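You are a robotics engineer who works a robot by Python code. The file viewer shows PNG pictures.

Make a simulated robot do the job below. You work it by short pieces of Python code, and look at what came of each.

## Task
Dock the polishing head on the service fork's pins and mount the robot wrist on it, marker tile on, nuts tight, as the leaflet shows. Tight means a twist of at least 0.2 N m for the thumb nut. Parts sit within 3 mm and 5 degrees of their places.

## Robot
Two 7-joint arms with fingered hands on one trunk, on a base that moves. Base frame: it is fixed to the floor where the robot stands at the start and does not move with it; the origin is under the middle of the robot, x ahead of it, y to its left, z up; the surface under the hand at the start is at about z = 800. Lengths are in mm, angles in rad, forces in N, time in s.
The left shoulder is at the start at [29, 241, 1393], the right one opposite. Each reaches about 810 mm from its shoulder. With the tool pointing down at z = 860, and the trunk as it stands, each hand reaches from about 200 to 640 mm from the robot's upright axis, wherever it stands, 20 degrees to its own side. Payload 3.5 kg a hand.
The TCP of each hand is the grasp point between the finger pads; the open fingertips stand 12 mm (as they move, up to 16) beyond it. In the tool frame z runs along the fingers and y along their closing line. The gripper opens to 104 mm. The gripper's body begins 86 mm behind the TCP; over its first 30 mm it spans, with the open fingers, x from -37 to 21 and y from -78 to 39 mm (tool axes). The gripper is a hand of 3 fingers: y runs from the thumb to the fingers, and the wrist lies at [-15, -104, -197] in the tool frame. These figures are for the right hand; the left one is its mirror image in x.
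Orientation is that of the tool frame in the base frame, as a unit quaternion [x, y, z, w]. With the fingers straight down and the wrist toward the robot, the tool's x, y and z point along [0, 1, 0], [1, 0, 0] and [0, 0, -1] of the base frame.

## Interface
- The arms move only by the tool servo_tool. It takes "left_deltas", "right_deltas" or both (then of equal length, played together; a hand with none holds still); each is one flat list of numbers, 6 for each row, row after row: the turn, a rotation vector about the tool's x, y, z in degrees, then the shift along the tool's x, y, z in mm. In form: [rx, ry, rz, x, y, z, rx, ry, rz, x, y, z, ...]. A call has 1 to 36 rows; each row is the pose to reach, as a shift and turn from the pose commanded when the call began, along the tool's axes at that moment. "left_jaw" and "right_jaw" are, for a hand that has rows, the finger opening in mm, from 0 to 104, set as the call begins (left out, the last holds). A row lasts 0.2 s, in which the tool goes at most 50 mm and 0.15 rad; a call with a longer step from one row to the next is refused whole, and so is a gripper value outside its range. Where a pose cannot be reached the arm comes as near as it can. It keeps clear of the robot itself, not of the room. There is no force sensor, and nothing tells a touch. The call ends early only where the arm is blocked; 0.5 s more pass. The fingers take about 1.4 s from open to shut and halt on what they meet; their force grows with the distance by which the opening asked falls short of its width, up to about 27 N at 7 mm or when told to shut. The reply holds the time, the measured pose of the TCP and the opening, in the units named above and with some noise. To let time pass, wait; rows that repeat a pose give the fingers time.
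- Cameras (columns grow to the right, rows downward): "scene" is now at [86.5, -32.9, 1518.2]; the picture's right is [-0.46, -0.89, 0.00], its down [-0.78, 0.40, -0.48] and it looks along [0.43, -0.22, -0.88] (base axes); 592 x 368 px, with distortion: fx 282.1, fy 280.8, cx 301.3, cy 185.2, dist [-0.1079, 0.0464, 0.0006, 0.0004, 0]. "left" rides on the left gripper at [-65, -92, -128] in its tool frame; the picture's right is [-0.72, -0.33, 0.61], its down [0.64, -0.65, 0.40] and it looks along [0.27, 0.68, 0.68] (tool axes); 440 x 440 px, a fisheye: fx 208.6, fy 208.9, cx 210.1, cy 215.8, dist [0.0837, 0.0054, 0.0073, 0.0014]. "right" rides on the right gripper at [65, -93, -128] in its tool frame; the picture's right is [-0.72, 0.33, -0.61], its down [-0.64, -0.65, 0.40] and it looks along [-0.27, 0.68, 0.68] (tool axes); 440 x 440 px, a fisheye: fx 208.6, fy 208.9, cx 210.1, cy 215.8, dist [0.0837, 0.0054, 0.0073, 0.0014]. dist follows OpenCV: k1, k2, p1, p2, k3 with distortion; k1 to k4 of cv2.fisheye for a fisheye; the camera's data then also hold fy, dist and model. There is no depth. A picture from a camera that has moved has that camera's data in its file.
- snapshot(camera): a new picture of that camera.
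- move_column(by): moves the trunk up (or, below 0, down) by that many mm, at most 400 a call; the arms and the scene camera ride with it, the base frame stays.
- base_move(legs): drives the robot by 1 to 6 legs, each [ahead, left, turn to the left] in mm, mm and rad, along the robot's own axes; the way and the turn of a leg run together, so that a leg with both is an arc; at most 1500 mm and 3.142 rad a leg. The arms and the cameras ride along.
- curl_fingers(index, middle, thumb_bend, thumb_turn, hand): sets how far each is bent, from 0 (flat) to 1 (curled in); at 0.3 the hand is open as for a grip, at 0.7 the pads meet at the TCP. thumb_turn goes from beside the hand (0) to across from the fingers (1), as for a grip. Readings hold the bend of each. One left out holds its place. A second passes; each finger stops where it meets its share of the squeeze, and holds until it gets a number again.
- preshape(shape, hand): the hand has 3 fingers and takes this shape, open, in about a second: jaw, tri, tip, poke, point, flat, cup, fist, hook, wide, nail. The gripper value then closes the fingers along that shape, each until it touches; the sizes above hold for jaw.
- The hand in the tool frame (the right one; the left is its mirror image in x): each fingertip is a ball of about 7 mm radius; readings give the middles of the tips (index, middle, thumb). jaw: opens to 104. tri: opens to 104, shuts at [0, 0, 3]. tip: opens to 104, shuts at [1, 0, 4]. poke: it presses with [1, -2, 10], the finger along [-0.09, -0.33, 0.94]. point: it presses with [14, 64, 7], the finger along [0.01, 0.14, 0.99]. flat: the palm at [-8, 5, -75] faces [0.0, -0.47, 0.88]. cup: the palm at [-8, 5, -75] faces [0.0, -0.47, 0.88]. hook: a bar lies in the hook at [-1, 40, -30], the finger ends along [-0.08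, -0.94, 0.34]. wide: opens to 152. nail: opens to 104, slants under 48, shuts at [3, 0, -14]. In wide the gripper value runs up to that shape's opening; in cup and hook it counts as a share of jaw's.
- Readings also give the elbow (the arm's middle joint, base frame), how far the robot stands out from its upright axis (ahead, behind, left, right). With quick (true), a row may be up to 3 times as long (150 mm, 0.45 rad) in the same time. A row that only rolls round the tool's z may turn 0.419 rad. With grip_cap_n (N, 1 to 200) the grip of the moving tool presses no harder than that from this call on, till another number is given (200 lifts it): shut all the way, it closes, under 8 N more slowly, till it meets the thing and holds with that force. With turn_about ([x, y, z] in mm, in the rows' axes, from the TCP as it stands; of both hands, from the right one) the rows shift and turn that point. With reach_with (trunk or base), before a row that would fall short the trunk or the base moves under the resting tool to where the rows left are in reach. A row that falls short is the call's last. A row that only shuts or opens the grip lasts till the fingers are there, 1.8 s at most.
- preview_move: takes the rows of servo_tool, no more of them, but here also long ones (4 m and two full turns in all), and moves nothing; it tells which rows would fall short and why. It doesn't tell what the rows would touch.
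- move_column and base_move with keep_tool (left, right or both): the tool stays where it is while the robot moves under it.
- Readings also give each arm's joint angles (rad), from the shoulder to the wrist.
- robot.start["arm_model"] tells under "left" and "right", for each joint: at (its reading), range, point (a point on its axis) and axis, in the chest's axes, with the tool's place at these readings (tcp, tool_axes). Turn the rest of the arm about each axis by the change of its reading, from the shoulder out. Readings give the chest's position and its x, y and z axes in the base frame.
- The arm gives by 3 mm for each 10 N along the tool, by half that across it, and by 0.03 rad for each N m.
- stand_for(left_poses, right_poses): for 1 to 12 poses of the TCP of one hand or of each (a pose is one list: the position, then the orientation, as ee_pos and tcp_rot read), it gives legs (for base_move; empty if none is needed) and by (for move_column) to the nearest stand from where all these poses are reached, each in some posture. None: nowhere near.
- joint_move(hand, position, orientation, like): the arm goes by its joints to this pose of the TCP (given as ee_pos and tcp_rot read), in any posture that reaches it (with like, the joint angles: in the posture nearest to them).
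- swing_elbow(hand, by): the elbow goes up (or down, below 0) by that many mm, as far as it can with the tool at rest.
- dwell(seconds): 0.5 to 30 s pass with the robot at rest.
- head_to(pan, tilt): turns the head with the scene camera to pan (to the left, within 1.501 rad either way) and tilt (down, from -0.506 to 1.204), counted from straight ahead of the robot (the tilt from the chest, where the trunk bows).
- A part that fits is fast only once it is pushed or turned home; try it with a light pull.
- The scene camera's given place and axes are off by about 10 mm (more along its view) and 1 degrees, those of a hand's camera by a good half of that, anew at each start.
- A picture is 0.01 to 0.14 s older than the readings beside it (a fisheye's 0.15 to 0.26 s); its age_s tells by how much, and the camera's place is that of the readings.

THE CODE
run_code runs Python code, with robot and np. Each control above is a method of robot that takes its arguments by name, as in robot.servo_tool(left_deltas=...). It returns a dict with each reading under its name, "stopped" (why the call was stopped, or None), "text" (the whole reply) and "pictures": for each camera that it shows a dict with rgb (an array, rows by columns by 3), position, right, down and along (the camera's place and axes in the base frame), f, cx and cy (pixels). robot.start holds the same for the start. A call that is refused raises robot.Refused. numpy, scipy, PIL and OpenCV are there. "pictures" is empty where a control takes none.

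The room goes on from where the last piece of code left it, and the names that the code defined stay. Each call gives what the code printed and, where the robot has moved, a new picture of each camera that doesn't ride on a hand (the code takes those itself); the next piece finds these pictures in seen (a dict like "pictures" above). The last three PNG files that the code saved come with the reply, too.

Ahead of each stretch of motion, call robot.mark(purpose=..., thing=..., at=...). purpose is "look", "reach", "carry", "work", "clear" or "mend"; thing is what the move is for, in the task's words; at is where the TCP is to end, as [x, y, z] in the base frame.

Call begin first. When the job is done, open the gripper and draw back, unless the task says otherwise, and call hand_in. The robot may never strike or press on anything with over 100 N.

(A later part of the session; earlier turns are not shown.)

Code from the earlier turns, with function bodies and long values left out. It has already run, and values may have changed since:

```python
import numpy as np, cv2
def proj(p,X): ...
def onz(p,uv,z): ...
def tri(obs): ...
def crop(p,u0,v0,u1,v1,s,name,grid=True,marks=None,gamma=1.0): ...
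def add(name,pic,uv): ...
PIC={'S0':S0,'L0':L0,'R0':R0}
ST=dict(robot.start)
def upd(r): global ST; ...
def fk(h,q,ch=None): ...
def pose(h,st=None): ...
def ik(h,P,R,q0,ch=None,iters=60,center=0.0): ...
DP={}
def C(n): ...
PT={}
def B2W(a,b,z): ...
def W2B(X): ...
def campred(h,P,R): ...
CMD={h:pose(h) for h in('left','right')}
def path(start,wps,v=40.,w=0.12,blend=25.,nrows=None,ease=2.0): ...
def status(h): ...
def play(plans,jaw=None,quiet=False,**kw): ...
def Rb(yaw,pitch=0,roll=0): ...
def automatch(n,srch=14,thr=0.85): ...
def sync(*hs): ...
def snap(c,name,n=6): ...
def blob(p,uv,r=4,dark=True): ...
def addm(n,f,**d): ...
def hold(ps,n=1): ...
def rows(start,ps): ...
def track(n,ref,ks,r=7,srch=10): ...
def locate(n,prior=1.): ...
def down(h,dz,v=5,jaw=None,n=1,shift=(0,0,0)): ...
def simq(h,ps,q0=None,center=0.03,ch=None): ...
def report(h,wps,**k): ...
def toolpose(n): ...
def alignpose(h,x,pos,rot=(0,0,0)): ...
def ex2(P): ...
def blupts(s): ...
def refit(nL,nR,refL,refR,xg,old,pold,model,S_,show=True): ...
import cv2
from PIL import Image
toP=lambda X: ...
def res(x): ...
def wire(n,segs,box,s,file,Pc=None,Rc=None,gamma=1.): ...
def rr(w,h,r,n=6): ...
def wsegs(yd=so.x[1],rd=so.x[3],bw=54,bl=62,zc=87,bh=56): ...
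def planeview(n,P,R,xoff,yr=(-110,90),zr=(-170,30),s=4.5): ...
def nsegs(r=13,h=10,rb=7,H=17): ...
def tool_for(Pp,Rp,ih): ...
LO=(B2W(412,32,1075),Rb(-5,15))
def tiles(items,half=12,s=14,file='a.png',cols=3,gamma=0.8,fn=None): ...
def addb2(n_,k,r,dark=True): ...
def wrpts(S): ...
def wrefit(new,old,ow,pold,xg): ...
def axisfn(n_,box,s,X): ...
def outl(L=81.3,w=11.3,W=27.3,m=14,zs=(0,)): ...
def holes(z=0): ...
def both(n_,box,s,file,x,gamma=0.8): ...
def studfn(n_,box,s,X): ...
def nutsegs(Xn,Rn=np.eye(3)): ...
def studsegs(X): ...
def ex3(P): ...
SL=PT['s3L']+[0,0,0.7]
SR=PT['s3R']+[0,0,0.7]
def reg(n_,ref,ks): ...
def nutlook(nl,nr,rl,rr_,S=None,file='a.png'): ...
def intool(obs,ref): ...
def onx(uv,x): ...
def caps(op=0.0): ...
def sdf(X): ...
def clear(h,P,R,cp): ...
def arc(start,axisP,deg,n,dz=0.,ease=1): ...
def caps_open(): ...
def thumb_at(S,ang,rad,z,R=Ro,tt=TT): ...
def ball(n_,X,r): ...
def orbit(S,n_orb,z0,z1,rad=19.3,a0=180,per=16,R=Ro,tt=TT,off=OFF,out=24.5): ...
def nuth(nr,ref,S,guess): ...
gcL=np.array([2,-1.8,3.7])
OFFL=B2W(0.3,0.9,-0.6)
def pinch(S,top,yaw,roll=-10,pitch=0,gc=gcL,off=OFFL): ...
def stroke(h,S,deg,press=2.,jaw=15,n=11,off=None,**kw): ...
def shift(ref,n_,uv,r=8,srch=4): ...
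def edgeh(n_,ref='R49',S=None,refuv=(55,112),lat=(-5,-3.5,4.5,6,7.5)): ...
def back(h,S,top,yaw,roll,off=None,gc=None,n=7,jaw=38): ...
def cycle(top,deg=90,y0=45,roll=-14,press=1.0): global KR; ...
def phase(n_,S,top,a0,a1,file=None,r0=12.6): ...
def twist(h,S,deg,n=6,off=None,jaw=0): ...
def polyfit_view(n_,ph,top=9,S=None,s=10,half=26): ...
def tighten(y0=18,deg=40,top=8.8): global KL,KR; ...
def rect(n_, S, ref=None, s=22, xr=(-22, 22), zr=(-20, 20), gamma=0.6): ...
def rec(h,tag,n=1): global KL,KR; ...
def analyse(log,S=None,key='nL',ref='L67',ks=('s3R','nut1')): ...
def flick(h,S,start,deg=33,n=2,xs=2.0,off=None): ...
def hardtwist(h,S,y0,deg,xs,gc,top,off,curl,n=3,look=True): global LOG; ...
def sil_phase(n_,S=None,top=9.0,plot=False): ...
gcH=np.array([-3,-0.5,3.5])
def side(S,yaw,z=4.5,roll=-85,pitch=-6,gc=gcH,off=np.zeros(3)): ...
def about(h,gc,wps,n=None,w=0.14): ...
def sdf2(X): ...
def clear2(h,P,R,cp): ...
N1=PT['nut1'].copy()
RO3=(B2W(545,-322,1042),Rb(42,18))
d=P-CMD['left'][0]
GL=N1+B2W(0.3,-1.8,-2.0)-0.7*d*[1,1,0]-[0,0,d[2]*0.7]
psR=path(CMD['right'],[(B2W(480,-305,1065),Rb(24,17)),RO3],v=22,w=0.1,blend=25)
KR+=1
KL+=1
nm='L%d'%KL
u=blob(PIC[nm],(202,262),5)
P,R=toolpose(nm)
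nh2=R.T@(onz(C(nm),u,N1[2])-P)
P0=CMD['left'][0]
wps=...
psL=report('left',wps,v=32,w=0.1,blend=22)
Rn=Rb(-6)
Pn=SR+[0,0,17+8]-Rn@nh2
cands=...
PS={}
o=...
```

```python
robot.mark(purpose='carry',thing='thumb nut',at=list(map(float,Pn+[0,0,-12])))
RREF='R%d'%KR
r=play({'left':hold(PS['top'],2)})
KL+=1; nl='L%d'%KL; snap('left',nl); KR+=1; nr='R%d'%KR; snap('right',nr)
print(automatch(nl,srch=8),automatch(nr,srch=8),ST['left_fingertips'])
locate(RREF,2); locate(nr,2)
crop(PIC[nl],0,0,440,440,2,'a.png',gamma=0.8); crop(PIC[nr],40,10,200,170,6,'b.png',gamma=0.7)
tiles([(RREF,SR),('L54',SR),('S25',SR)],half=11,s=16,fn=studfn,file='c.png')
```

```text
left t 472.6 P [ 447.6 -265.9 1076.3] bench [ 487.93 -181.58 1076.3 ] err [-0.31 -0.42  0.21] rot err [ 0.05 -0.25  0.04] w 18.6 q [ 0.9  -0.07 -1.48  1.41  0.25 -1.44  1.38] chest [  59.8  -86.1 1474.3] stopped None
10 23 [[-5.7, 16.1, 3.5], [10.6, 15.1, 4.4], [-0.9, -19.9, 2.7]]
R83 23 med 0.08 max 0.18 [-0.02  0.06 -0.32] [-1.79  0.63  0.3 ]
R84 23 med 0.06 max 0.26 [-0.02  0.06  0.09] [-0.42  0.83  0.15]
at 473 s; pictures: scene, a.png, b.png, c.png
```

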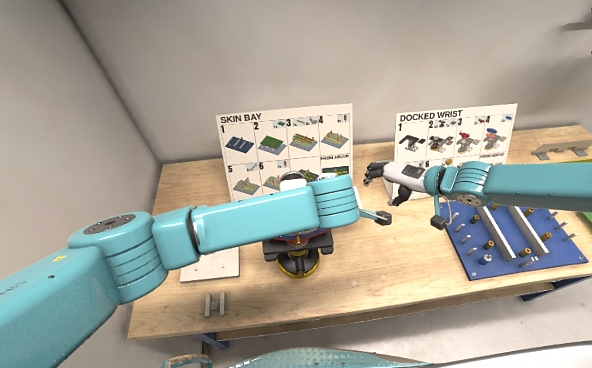

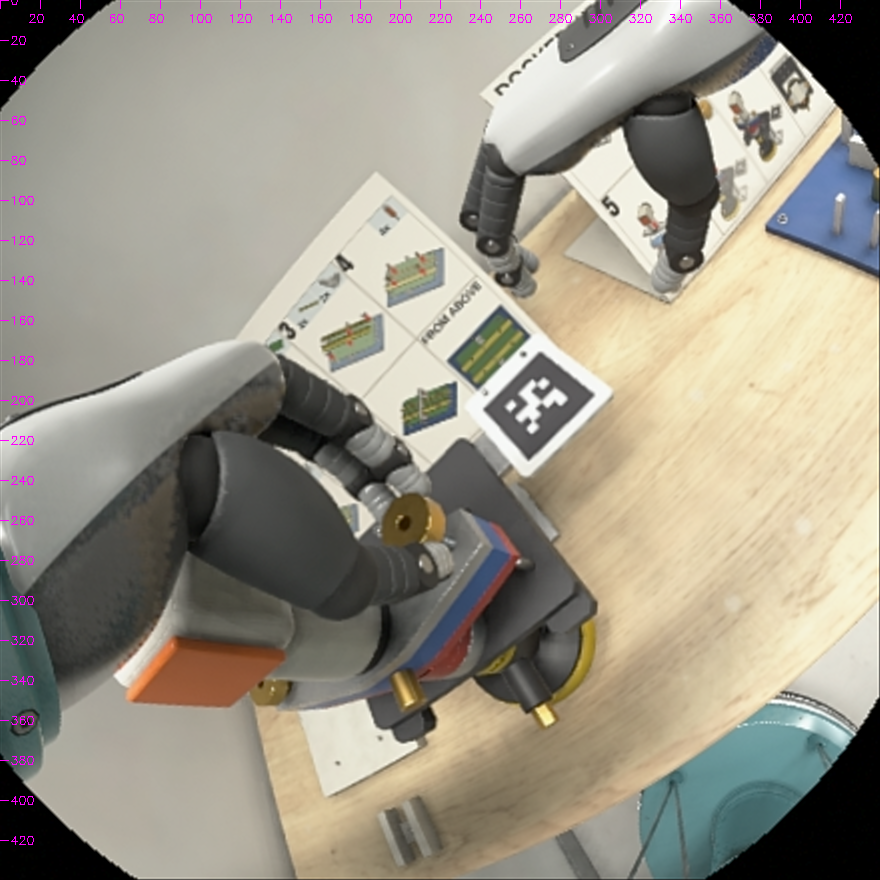

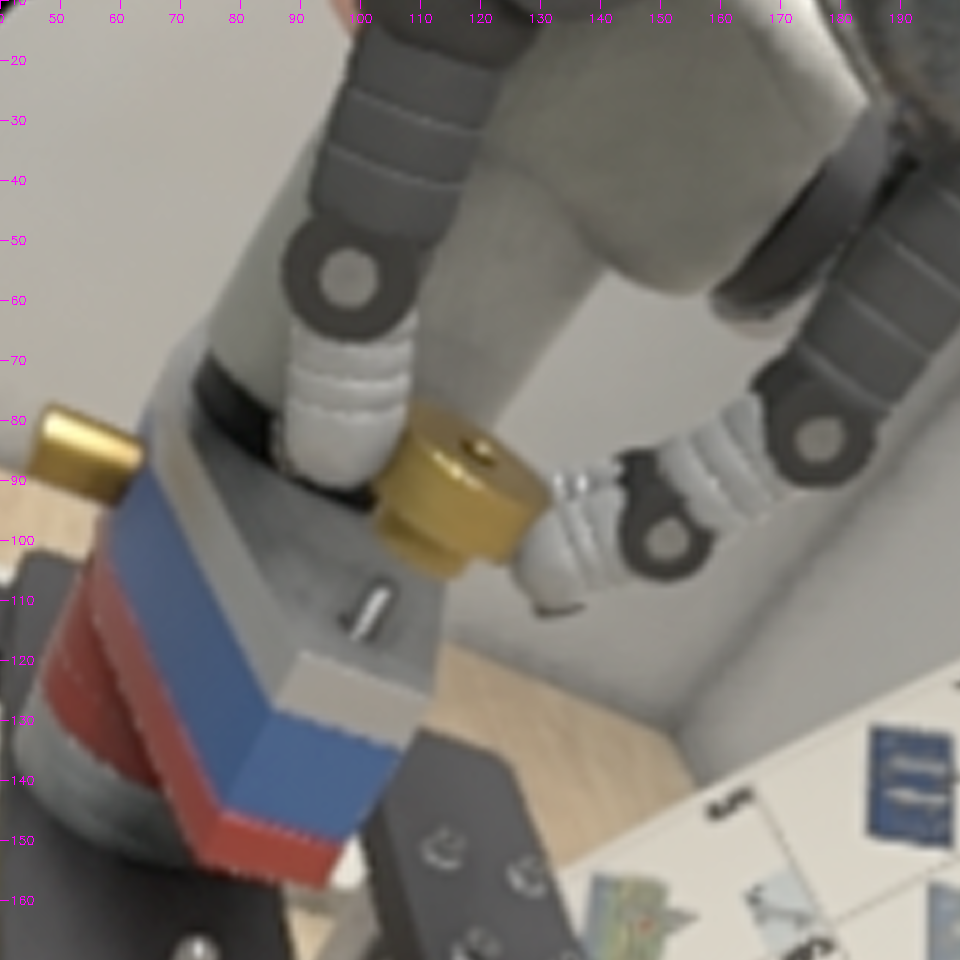

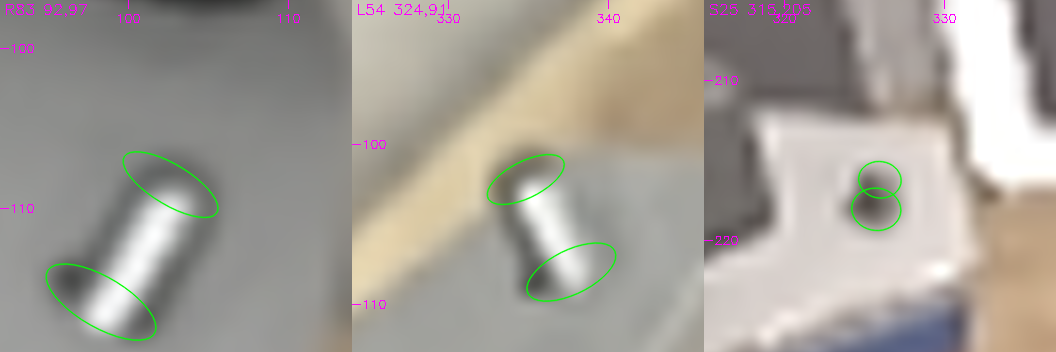

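```python
addm(RREF,lambda u,v:(u,v),s3R=(102.8,108.6)); locate(RREF,2); track(nr,RREF,['s3R'],r=5,srch=4); locate(nr,2); locate(nl,2)
tiles([(nl,PT[k]) for k in('tg1','tg2','tg3','tg4')]+[(nl,PT['nL']),(nl,PT['pinRt']),(nl,PT['spot1']),(nl,SR-[0,0,9])],half=9,s=14,cols=4,file='a.png')
uL=blob(PIC[nl],(202,261.5),5); uR=blob(PIC[nr],(119.7,85.6),3.5); print(uL,uR)
Xn,e=tri([(C(nl),uL),(C(nr),uR)]); P,R=toolpose(nl); print(W2B(Xn-SR),e,W2B(P+R@nh2-SR))
a=rect(nr,SR,s=14,xr=(-20,20),zr=(-14,34)); b=wire(nl,nutsegs(Xn)+studsegs(SR),(185,235,240,290),672/55,None,np.zeros(3),np.eye(3),gamma=0.7)
Image.fromarray(np.hstack([a[:671],b[:671]])).save('b.png')
```

```text
R83 24 med 0.08 max 0.18 [-0.03  0.05 -0.33] [-1.86  0.75  0.28]
R84 24 med 0.06 max 0.26 [-0.02  0.06  0.09] [-0.45  0.89  0.14]
L98 10 med 0.09 max 0.21 [-0.09 -0.12  0.02] [0.66 0.77 0.27]
(np.float64(202.3151716002921), np.float64(261.58125035106445)) (np.float64(118.54683929931454), np.float64(85.33434881949732))
[ 0.01 -0.92 23.79] [[-0.3, -0.4], [-0.5, 0.0]] [-0.11 -0.63 24.45]
R84 elev 21.6 tan 0.395
at 473 s; pictures: a.png, b.png
```

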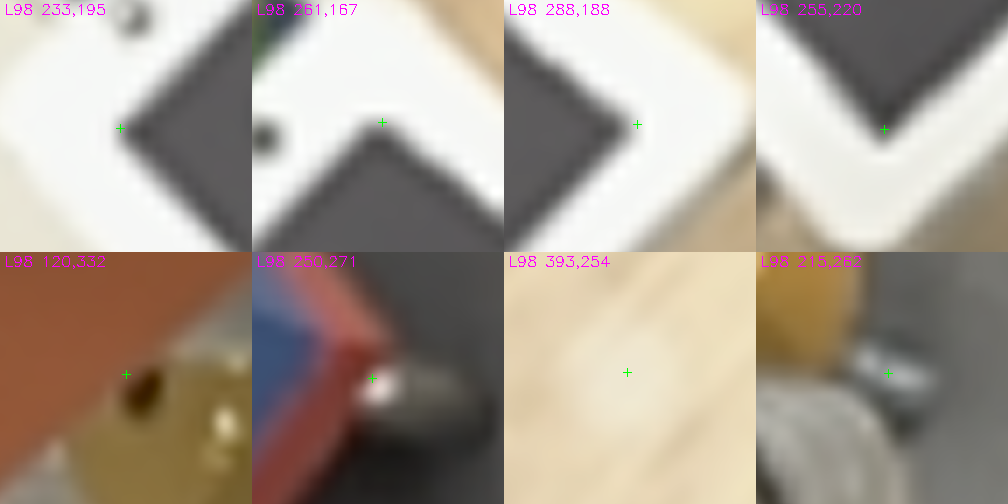

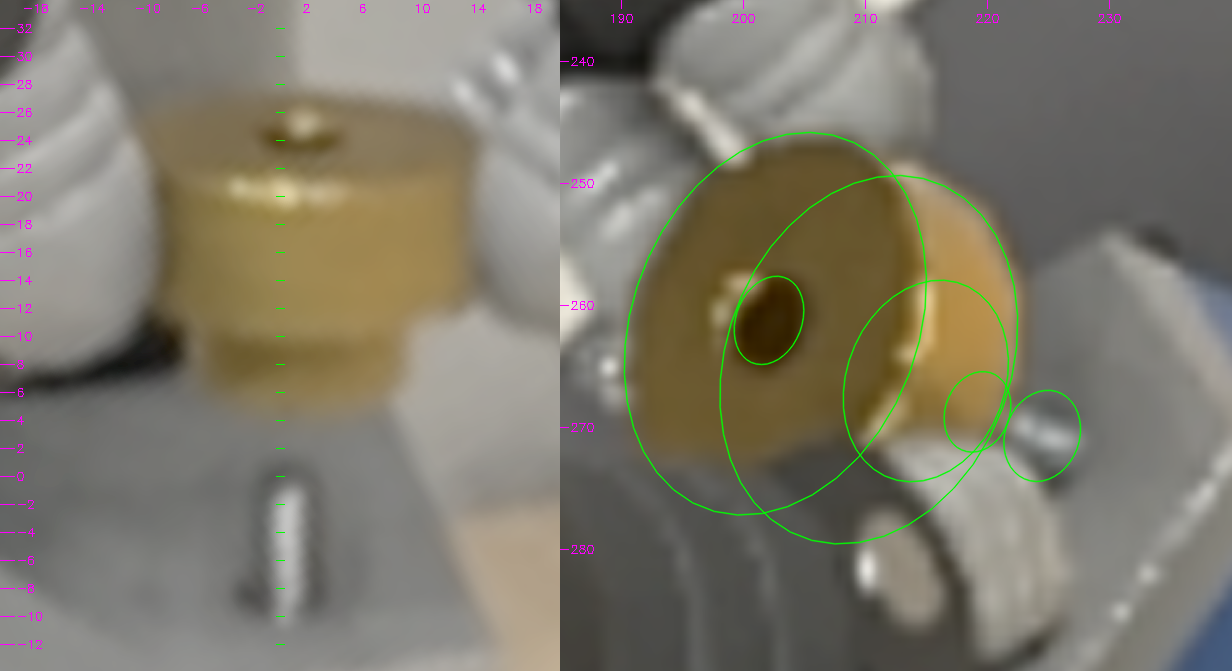

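```python
add('nL',nl,(130.1,342.0)); locate(nl,3)
def uplane(n_,S,x,z):
    c=C(n_); v=S-c['position']; v[2]=0; v/=np.linalg.norm(v); return proj(c,S+x*np.cross(v,[0,0,1])+[0,0,z])
uR=uplane(nr,SR,1.3,24.4)
Xn,e=tri([(C(nl),uL),(C(nr),uR)]); P,R=toolpose(nl); print(W2B(Xn-SR),e,W2B(P+R@nh2-SR),proj(C(nl),SR-[0,0,9]))
d=SR-Xn; d[2]=-5.0; P,R=CMD['left']
r=play({'left':hold(path(CMD['left'],[(P+d,R)],nrows=3,ease=1),2)})
def look2(file='a.png'):
    global KL,KR,nl,nr
    pl,pr=nl,nr; KL+=1; nl='L%d'%KL; snap('left',nl); KR+=1; nr='R%d'%KR; snap('right',nr)
    automatch(nl,srch=6); automatch(nr,srch=6); track(nl,pl,['nL'],r=4,srch=4); locate(nl,3); DP[nr]=DP[pr].copy(); locate(nr,2)
    uL=blob(PIC[nl],(202,261.5),5); P,R=toolpose(nl); Xp=P+R@nh2; print('uL',np.round(uL,2),'by tool',W2B(Xp-SR))
    a=rect(nr,SR,s=14,xr=(-20,20),zr=(-14,30)); b=wire(nl,nutsegs(Xp)+studsegs(SR),(185,235,240,290),616/55,None,np.zeros(3),np.eye(3),gamma=0.7)
    Image.fromarray(np.hstack([a[:615],b[:615]])).save(file)
look2()
```

```text
L98 11 med 0.11 max 0.28 [-0.06  0.11 -0.05] [2.58 0.96 1.51]
[ 1.18 -0.46 24.37] [[-0.0, -0.0], [-0.0, 0.0]] [ 1.29 -0.24 25.28] [225.82 271.6 ]
left t 473.6 P [ 446.8 -264.6 1071.7] bench [ 486.91 -180.45 1071.7 ] err [-0.02  0.22  0.61] rot err [ 0.05 -0.25 -0.12] w 18.6 q [ 0.89 -0.07 -1.49  1.41  0.24 -1.44  1.38] chest [  59.8  -86.  1474.3] stopped None
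L99 8 med 0.09 max 0.18 [-0.11 -0.05 -0.01] [-0.04 -0.29  0.8 ]
R85 23 med 0.06 max 0.25 [-0.01  0.07  0.09] [-0.2   0.79  0.04]
uL [202.31 261.61] by tool [-1.21 -0.44 20.6 ]
R85 elev 21.5 tan 0.395
at 474 s; pictures: scene, a.png
```

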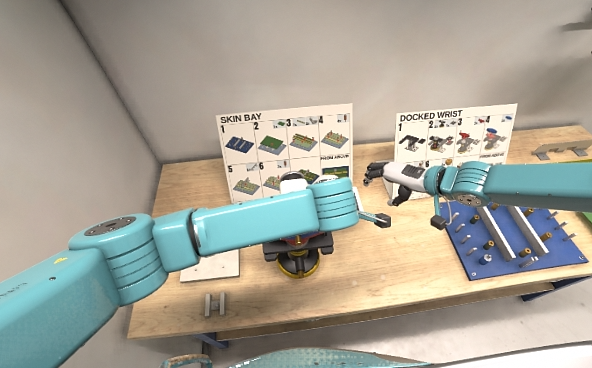

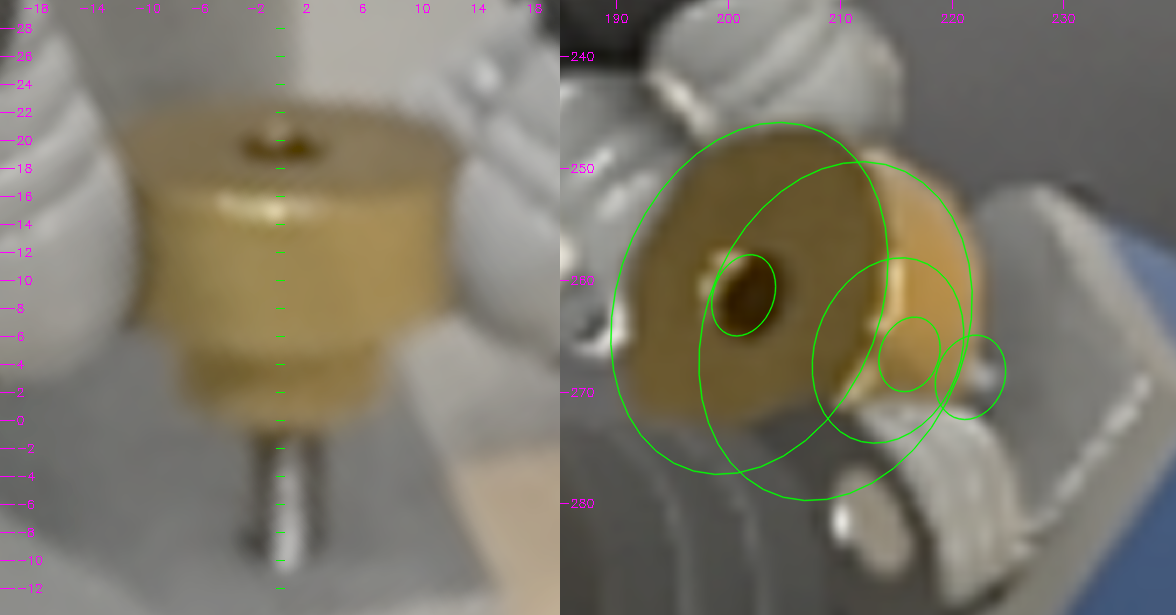

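```python
r=down('left',7.5,v=2.2,n=2,shift=B2W(0.25,-0.05,0))
look2()
```

```text
left t 475.1 P [ 448.6 -264.8 1064.5] bench [ 488.72 -180.32 1064.5 ] err [1.54 0.11 0.91] rot err [ 0.11 -0.34  0.04] w 18.7 q [ 0.88 -0.07 -1.49  1.39  0.23 -1.41  1.38] chest [  60.   -85.9 1474.3] stopped None
L100 8 med 0.07 max 0.14 [-0.16 -0.02  0.05] [-0.4  -0.13  0.81]
R86 23 med 0.06 max 0.22 [-0.01  0.07  0.09] [-0.27  0.92  0.09]
uL [202.1  261.62] by tool [-0.5   0.67 13.22]
R86 elev 21.6 tan 0.395
at 475 s; pictures: scene, a.png
```

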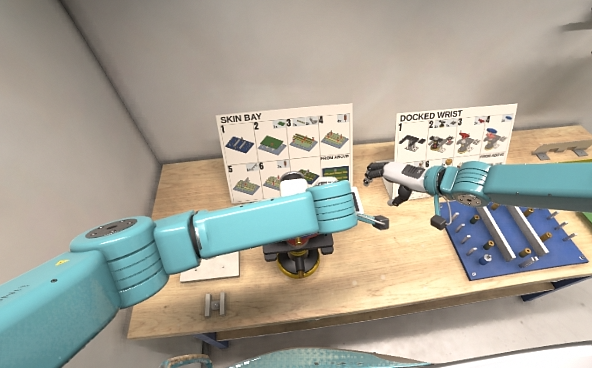

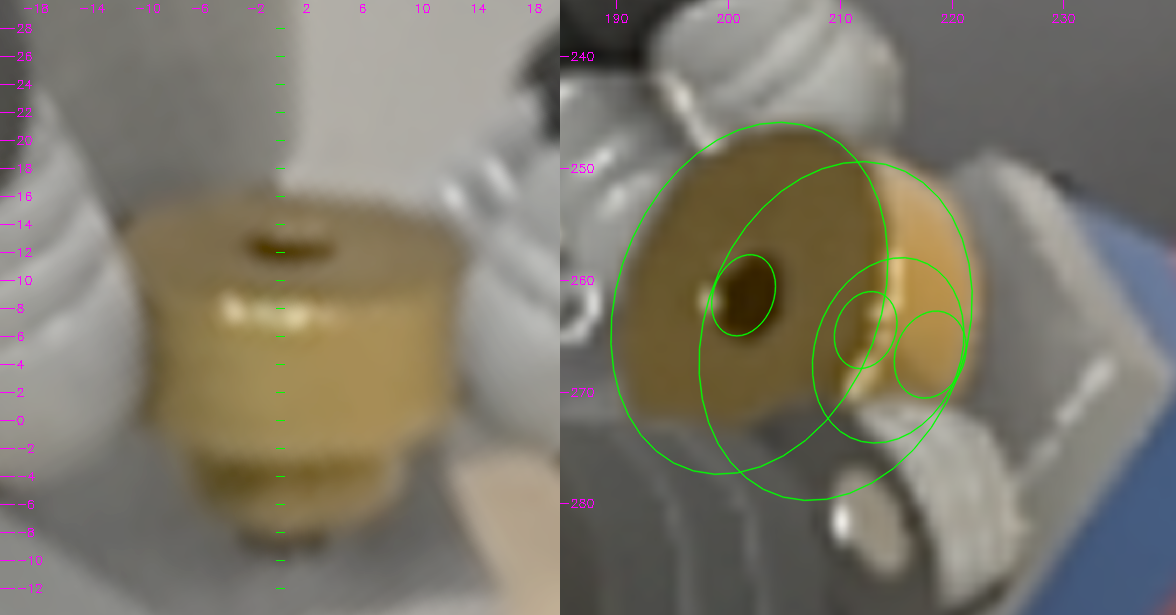

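```python
P,R=CMD['left']; ax=P+R@nh2
robot.mark(purpose='work',thing='thumb nut',at=list(map(float,P)))
st=(P+B2W(0.3,0,-1.8),R); ps=[st]+arc(st,ax+B2W(0.3,0,0),-23,4)
print([round(clear('left',*p,caps(6))[0]) for p in ps])
r=play({'left':hold(ps,1)})
look2()
crop(PIC[nl],0,100,330,440,2.6,'b.png',gamma=0.8)
```

```text
[9, 8, 7, 6, 5]
left t 476.4 P [ 446.9 -264.8 1064. ] bench [ 487.05 -180.63 1064.  ] err [ 0.43 -0.07  2.21] rot err [ 0.04 -0.36  0.23] w 18.8 q [ 0.95  0.05 -1.54  1.46  0.38 -1.14  1.06] chest [  59.7  -85.6 1474.8] stopped None
Traceback (most recent call last):
  File "code176", line 12, in look2
    automatch(nl,srch=6); automatch(nr,srch=6); track(nl,pl,['nL'],r=4,srch=4); locate(nl,3); DP[nr]=DP[pr].copy(); locate(nr,2)
                                                                                ~~~~~~^^^^^^
  File "code40", line 21, in locate
    so=least_squares(lambda d:np.r_[((proj(corr(PIC[n],CAL[PIC[n]['cam']],d),X)-U)/.35).ravel(),d/sp],np.zeros(6),loss='soft_l1',f_scale=2,x_scale=sp)
  File "code40", line 21, in <lambda>
    so=least_squares(lambda d:np.r_[((proj(corr(PIC[n],CAL[PIC[n]['cam']],d),X)-U)/.35).ravel(),d/sp],np.zeros(6),loss='soft_l1',f_scale=2,x_scale=sp)
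                                      ~~~~^^^^^^^^^^^^^^^^^^^^^^^^^^^^^^^^^^^^^
  File "code2", line 21, in proj
    return np.stack([p['f']*x+p['cx'],p['fy']*y+p['cy']],-1).reshape(sh+(2,))
           ~~~~~~~~~~~~~~~~~~~~~~~~~~~~~~~~~~~~~~~~~~~~~~~~~~~~~~~~~^^^^^^^^^
ValueError: cannot reshape array of size 0 into shape (2,)
at 476 s; pictures: scene
```

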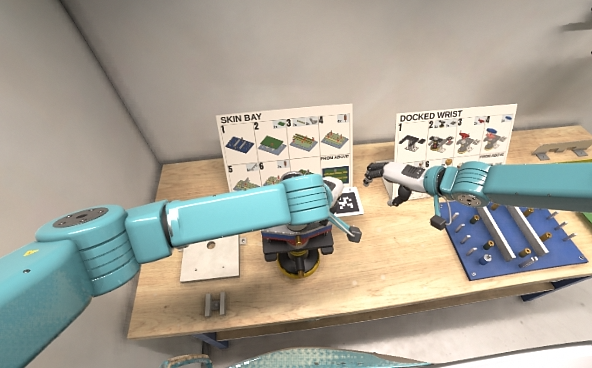

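```python
DP[nr]=DP['R86'].copy(); locate(nr,2)
Image.fromarray(np.hstack([rect(n_,SR,s=14,xr=(-20,20),zr=(-14,24)) for n_ in('R86',nr)])).save('a.png')
P,R=CMD['left']; P1=P+[0,0,2]
wL=[(P1+B2W(0,-3,14),R),(P1+B2W(-12,-10,28),Rb(-25)),(B2W(400,-197,1095),Rb(-20,3)),(B2W(372,-110,1090),Rb(-15,8)),LO]
psL=[(P1,R)]*2+path((P1,R),wL,v=24,w=0.1,blend=14); o=simq('left',psL,center=0); print(len(psL),o[-1].round(2),o[:,9].max())
print([round(clear('left',*p,caps(9))[0]) for p in psL])
def nutclear(h,P,R,cp,S,top):
    cp=cp.copy()
    if h=='right': cp[:,0]*=-1
    q=P+cp[:,:3]@R.T-S; d=np.c_[np.hypot(q[:,0],q[:,1])-13,np.abs(q[:,2]-top+5)-5]; return round((np.linalg.norm(np.maximum(d,0),axis=1)+np.minimum(d.max(1),0)-cp[:,3]).min())
print([nutclear('left',*p,caps(11),SR,12.6) for p in psL[:10]])
gcR=np.array([-2,-1.8,3.7]); OFFR=np.zeros(3)
stR=pinch(SR,12.6,45,14,0,gcR,OFFR)
wR=[(stR[0]+B2W(42,-48,6),Rb(45,4,10)),stR]
psR=path(CMD['right'],wR,v=16,w=0.08,blend=15); o=simq('right',psR,center=0); print(len(psR),o[-1].round(2))
print([round(clear('right',*p,caps(9))[0]) for p in psR],[nutclear('right',*p,caps(11),SR,12.6) for p in psR])
ps2=arc(stR,SR,-90,7); o=simq('right',ps2,q0=o[-1,:7],center=0); print(o.round(2),[round(clear('right',*p,caps(6))[0]) for p in ps2])
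print(robot.preview_move(left_deltas=rows(CMD['left'],psL))['text'].split('\n')[0])
```

```text
R87 23 med 0.06 max 0.20 [-0.01  0.07  0.1 ] [ 0.02  1.   -0.02]
R86 elev 21.6 tan 0.395
R87 elev 21.6 tan 0.396
19 [   0.79    0.68   -1.74    2.23   -0.25   -1.5     1.66    0.    267.7   335.11 1291.59] 335.1073270483908
[6, 6, 11, 23, 33, 35, 40, 40, 30, 22, 27, 29, 26, 33, 42, 58, 77, 93, 98]
[7, 7, 7, 11, 16, 21, 36, 49, 55, 67]
13 [   1.54    0.6    -2.31    1.69    1.12   -0.15    0.74    0.    352.91 -468.16 1444.85]
[153, 142, 127, 112, 97, 82, 67, 53, 41, 28, 15, 7, 4] [115, 105, 92, 80, 69, 57, 47, 37, 25, 14, 8, 8, 9]
[[   1.32    0.73   -2.      1.76    0.88   -0.39    0.88    0.    325.56 -495.04 1401.79]
 [   1.11    0.77   -1.75    1.86    0.55   -0.66    1.24    0.    302.07 -504.24 1364.07]
 [   0.99    0.75   -1.63    1.93    0.35   -0.92    1.52    0.    292.31 -498.41 1339.07]
 [   0.91    0.69   -1.56    1.96    0.25   -1.17    1.75    0.    290.67 -483.1  1318.32]
 [   0.85    0.6    -1.51    1.95    0.19   -1.42    1.94    0.    292.95 -460.4  1299.45]
 [   0.81    0.49   -1.46    1.9     0.17   -1.64    2.11    0.    295.87 -432.52 1282.54]
 [   0.79    0.44   -1.44    1.86    0.17   -1.73    2.19    0.    296.91 -418.15 1275.45]] [9, 18, 27, 32, 22, 12, 7]
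left hand would fall short: row 11, 12, 13, 14, 15, 16, 17, 18, 19 (row 11: the arm would meet the robot's body; short by 19.0 mm and 0.017 rad; another posture of the arm reaches the last pose; with reach_with the robot looks for a place from which the rows are in reach)
at 476 s; pictures: scene, a.png
```

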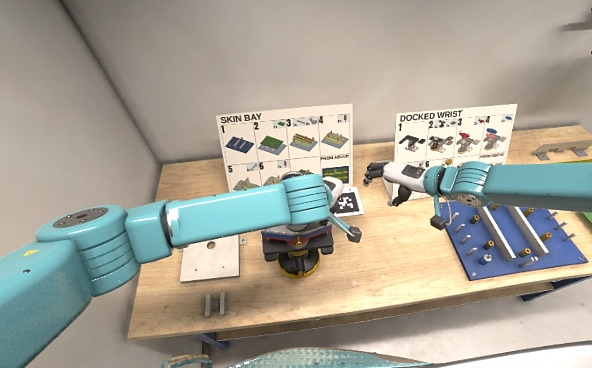

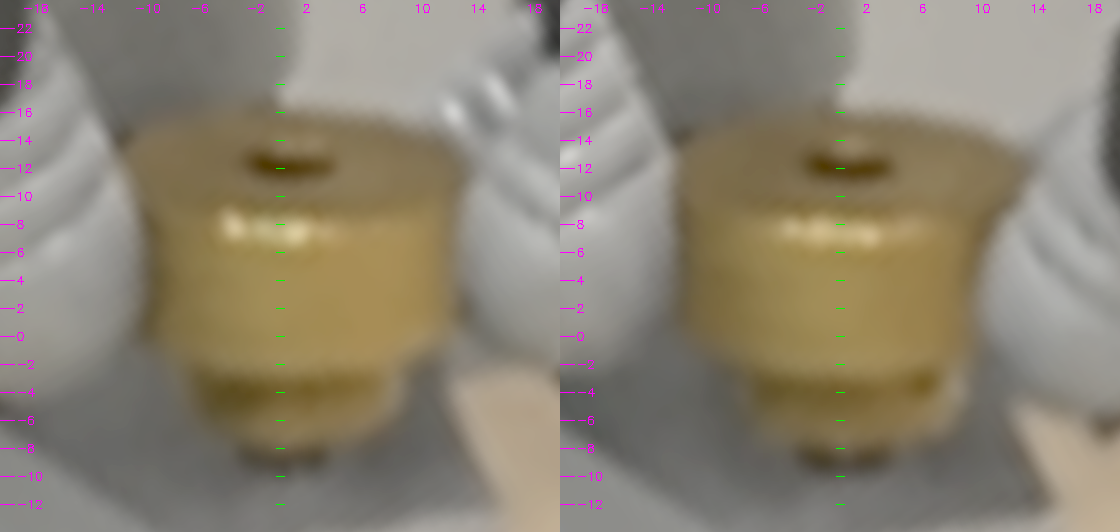

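```python
import inspect
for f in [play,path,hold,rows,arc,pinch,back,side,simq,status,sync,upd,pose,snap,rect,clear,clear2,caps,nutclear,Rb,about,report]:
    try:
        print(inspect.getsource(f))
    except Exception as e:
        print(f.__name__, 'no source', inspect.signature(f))
status()
```

```text
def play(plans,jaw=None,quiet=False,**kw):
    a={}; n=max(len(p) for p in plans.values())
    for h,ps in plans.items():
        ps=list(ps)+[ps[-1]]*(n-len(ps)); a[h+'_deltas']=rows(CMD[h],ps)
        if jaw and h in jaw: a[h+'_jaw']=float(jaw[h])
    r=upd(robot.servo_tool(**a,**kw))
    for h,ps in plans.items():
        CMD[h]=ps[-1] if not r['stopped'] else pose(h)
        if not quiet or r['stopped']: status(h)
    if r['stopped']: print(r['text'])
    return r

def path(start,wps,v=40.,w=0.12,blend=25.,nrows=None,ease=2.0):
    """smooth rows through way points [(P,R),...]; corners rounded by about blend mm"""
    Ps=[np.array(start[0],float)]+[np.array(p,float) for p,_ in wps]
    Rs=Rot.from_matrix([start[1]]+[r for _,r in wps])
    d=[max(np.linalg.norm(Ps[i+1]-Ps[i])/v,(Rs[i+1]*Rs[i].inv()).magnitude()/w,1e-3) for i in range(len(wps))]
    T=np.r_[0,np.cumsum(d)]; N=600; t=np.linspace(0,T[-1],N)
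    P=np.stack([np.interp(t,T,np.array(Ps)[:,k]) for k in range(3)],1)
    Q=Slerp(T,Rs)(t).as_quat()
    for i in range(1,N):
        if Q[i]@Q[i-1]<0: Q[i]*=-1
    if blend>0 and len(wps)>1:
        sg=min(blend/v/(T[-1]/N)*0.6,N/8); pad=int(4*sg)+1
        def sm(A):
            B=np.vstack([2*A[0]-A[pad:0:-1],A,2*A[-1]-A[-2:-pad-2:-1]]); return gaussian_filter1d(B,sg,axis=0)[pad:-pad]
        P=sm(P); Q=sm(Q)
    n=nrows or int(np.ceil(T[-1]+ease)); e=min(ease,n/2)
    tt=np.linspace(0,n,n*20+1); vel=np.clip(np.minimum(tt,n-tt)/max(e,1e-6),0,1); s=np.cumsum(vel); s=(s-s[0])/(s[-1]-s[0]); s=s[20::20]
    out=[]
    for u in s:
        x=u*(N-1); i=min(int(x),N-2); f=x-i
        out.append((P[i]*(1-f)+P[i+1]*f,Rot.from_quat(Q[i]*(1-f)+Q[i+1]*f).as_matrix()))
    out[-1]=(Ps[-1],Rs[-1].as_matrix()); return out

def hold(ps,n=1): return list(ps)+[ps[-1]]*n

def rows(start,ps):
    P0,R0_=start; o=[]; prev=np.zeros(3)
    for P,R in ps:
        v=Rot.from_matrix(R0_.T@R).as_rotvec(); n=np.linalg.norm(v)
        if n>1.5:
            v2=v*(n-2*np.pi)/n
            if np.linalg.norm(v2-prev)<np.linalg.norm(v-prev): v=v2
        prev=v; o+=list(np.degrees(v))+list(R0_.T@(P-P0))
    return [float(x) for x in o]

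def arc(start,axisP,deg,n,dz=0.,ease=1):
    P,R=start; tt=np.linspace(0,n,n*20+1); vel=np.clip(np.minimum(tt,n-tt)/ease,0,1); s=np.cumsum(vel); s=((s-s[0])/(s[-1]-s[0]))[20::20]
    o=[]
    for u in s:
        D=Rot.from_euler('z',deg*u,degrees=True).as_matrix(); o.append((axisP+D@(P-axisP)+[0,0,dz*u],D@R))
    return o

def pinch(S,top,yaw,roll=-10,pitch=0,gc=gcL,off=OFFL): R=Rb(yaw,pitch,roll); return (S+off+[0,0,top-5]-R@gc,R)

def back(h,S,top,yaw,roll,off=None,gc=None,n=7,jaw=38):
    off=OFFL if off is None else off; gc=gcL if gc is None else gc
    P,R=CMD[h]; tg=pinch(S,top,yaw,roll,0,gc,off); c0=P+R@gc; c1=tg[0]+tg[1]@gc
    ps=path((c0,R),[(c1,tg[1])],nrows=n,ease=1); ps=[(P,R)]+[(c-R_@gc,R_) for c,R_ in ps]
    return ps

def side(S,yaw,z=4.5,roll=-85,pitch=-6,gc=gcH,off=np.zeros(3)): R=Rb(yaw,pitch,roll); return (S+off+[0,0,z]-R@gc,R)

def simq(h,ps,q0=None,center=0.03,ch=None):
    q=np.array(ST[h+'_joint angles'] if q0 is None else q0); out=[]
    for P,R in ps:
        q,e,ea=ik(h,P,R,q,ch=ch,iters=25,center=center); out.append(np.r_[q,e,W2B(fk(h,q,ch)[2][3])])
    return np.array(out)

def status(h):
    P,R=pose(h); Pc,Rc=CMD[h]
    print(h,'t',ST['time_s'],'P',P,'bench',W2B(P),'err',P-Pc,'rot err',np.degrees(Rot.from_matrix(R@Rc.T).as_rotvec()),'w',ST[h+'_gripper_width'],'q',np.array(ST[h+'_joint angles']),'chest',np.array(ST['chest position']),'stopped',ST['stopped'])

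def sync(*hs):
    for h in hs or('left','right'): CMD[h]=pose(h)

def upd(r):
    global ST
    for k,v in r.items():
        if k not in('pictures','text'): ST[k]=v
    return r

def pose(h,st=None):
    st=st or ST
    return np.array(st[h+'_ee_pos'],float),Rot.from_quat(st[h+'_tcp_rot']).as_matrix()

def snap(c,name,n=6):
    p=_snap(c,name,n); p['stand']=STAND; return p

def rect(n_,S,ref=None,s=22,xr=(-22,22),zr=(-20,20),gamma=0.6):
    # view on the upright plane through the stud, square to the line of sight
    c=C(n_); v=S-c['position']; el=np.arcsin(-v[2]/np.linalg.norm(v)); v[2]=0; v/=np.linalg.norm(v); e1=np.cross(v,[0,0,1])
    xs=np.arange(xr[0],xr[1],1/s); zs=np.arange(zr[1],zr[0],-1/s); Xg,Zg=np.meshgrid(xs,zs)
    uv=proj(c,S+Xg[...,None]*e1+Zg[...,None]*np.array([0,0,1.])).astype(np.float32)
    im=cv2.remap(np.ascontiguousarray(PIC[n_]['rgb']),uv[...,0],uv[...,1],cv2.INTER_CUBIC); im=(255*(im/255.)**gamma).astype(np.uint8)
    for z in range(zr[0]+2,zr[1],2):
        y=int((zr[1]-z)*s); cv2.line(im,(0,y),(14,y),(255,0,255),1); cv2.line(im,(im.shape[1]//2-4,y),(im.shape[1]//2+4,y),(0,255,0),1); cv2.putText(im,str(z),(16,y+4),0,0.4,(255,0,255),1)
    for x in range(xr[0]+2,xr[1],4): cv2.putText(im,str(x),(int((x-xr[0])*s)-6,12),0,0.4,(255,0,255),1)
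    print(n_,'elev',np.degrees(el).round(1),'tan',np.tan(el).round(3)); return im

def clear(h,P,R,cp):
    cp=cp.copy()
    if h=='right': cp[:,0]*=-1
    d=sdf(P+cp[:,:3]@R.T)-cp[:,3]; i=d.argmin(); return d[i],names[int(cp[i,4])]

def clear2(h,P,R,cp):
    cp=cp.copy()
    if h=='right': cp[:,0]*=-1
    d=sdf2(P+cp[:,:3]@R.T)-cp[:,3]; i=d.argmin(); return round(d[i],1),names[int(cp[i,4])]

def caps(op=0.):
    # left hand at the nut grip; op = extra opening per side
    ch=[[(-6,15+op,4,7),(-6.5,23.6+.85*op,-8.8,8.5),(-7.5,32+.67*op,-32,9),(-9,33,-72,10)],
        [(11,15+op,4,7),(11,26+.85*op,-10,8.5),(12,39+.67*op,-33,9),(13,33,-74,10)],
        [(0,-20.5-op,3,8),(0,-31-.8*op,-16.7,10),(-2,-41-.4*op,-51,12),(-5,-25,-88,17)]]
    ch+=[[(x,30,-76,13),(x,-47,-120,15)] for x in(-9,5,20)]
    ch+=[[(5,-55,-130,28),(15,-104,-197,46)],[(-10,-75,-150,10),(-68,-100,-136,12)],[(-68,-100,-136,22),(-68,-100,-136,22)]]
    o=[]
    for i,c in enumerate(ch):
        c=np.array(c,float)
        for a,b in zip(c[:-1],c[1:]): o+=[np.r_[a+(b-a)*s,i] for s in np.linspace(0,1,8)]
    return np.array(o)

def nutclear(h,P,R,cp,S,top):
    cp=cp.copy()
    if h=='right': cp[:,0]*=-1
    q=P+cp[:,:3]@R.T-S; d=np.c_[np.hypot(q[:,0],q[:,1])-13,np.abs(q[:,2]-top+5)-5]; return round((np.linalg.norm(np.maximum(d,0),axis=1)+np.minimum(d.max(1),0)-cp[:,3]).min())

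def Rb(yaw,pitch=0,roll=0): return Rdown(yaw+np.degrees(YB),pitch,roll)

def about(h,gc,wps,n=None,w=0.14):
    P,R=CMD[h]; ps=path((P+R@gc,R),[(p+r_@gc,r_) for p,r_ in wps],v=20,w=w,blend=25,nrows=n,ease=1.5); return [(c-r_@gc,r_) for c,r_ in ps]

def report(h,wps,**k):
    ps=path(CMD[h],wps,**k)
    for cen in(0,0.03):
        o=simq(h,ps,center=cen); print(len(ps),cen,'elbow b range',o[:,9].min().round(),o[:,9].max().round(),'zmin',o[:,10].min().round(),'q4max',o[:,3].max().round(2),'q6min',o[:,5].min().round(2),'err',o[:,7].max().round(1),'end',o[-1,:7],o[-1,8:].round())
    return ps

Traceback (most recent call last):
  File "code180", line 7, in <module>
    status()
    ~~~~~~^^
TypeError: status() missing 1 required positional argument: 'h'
at 476 s; pictures: none, as the robot has not moved
```

```python
status('left'); status('right')
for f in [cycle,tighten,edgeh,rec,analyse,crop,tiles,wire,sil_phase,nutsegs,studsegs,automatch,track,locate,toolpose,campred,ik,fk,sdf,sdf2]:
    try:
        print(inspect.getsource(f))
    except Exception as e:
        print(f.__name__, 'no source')
print(SL,SR,W2B(SL),W2B(SR),gcL,OFFL,gcR,OFFR,gcH)
```

```text
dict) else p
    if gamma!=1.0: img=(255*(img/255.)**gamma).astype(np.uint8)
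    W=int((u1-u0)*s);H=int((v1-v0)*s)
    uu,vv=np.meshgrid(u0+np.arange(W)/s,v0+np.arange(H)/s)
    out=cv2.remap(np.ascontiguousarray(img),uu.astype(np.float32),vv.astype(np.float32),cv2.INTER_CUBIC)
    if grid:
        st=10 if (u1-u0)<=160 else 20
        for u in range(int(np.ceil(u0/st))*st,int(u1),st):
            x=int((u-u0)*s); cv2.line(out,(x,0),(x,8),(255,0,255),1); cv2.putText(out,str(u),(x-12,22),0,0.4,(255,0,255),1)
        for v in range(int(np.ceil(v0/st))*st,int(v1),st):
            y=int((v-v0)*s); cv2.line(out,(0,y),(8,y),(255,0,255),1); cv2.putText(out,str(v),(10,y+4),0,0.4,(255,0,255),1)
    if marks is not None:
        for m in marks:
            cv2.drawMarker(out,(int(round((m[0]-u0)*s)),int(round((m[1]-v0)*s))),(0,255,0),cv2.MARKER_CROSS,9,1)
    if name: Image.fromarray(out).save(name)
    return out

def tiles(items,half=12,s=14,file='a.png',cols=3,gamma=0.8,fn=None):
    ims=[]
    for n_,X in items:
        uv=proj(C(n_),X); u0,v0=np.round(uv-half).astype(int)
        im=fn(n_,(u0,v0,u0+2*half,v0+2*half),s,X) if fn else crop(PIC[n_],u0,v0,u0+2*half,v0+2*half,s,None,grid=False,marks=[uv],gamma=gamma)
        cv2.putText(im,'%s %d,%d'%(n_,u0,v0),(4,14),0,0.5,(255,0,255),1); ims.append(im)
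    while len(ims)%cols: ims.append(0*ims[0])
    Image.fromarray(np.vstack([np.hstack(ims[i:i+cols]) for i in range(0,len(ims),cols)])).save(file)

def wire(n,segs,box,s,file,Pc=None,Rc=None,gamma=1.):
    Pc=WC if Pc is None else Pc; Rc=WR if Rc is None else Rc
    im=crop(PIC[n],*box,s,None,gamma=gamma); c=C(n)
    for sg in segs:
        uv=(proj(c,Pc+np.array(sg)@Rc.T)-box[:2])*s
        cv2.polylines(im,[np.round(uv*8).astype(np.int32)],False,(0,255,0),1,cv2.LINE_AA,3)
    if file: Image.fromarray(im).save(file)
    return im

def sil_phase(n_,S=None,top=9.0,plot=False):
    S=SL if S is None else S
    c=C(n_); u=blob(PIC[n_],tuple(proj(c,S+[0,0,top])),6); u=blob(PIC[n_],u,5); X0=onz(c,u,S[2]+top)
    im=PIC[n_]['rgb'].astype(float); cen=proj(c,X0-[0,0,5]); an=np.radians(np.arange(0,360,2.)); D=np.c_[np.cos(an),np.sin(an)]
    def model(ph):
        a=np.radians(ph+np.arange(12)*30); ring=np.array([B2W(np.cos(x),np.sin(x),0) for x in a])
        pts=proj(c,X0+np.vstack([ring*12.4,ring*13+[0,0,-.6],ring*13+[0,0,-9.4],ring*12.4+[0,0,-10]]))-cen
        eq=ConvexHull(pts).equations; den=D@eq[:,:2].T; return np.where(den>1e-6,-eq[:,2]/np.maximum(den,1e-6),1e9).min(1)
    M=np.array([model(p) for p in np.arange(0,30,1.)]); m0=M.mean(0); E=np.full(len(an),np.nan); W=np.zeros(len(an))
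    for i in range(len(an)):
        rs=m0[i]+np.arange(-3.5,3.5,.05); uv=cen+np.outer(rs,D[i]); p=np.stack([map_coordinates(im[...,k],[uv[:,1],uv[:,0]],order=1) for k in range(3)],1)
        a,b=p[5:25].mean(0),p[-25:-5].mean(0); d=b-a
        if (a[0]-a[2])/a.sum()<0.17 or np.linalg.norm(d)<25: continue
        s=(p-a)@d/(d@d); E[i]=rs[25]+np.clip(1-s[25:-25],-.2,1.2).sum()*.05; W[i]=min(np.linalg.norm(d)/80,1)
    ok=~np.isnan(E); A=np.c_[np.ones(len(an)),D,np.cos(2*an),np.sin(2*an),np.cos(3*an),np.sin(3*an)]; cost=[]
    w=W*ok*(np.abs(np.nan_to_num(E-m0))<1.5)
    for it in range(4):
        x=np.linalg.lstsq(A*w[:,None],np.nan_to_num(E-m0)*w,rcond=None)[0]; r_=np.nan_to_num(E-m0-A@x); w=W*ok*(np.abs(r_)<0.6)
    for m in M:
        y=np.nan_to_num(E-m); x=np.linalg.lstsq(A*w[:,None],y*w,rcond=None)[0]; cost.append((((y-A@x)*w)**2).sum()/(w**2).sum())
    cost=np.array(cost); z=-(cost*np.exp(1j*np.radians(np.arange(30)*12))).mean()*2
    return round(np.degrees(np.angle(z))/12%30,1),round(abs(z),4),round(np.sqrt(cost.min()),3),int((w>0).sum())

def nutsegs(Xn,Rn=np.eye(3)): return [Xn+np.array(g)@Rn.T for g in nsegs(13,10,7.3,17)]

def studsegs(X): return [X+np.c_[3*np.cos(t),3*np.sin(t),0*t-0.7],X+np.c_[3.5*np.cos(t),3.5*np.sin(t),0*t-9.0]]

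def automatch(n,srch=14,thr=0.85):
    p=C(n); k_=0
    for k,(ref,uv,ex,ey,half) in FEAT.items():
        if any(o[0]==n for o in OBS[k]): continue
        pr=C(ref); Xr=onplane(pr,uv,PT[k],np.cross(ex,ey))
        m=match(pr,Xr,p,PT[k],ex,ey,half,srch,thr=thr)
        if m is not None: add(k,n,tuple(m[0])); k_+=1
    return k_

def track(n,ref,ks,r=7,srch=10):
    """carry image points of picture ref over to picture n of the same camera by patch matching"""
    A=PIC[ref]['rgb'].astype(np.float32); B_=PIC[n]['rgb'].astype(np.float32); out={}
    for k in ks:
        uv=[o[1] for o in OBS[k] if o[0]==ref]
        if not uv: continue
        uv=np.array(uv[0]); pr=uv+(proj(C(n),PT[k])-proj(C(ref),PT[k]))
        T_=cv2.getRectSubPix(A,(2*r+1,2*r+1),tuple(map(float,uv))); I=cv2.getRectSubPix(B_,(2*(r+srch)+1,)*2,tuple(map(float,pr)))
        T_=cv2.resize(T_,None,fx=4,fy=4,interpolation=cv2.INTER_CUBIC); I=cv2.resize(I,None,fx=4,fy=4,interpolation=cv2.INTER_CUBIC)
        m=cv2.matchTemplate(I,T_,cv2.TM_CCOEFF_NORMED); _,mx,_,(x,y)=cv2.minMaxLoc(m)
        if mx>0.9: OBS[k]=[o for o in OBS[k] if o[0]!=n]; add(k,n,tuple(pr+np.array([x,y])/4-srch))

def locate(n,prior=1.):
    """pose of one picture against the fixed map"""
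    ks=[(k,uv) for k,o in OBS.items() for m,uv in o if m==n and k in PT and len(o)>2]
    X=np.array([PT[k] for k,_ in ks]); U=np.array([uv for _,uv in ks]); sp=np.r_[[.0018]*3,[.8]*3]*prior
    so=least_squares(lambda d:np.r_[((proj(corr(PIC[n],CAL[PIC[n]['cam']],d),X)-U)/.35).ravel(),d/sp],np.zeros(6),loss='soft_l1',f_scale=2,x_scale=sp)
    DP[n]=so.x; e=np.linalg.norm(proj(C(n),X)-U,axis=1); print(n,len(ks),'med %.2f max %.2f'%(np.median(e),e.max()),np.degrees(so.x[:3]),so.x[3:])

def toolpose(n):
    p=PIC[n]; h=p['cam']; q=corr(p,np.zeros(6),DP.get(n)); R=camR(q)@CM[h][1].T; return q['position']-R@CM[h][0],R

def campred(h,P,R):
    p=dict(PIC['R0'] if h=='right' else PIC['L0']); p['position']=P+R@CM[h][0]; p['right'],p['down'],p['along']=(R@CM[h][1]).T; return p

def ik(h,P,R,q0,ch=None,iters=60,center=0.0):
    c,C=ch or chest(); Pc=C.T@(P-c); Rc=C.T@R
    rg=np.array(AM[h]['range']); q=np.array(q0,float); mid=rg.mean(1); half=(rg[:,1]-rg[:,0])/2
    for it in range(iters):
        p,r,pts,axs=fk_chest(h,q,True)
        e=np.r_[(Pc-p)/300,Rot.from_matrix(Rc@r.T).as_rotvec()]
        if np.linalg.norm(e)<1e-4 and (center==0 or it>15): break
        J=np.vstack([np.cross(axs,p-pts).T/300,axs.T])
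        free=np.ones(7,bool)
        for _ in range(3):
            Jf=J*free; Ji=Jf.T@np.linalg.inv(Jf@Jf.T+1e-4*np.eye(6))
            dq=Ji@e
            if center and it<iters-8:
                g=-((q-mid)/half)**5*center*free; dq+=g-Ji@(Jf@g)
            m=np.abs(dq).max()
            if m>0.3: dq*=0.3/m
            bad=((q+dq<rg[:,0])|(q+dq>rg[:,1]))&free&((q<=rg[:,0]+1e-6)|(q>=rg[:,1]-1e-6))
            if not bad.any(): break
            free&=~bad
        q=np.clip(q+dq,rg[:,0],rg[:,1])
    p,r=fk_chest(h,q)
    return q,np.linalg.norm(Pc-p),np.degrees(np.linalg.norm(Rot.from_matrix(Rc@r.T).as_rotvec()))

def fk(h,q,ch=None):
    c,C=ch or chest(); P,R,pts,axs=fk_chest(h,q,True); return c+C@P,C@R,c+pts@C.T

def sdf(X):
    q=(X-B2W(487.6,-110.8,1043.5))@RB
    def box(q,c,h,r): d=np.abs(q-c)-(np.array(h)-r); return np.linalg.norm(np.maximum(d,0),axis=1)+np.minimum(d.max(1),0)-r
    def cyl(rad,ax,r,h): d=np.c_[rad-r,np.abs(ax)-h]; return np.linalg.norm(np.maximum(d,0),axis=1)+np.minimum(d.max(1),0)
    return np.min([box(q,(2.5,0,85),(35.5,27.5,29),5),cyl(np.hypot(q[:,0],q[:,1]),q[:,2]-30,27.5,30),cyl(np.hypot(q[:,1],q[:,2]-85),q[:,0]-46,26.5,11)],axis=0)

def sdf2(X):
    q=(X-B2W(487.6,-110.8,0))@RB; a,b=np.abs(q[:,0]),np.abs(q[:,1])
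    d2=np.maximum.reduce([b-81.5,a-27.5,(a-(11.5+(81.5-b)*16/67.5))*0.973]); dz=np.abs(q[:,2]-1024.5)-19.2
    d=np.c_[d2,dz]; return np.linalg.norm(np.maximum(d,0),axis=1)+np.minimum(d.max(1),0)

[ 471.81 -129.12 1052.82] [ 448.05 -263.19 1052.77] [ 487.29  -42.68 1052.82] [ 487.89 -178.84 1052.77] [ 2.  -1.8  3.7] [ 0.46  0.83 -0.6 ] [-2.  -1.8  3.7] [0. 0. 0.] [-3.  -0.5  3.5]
at 476 s; pictures: none, as the robot has not moved
```

```python
status('left'); status('right')
snap('scene','S26'); snap('left','L102'); snap('right','R88')
Image.fromarray(cv2.resize(PIC['S26']['rgb'],None,fx=2,fy=2,interpolation=cv2.INTER_CUBIC)).save('a.png')
Image.fromarray(np.hstack([cv2.resize(PIC[n]['rgb'],None,fx=1.7,fy=1.7,interpolation=cv2.INTER_CUBIC) for n in('L102','R88')])).save('b.png')
print(KL,KR)
```

```text
left t 476.4 P [ 446.9 -264.8 1064. ] bench [ 487.05 -180.63 1064.  ] err [ 0.43 -0.07  2.21] rot err [ 0.04 -0.36  0.23] w 18.8 q [ 0.95  0.05 -1.54  1.46  0.38 -1.14  1.06] chest [  59.7  -85.6 1474.8] stopped None
right t 476.4 P [ 479.  -415.2 1041.9] bench [ 545.52 -322.86 1041.9 ] err [ 0.36 -0.94 -0.1 ] rot err [ 0.11 -0.15 -0.12] w 59.0 q [ 1.12  0.99 -1.89  1.52  0.89  0.1   0.37] chest [  59.7  -85.6 1474.8] stopped None
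101 87
at 476 s; pictures: a.png, b.png
```

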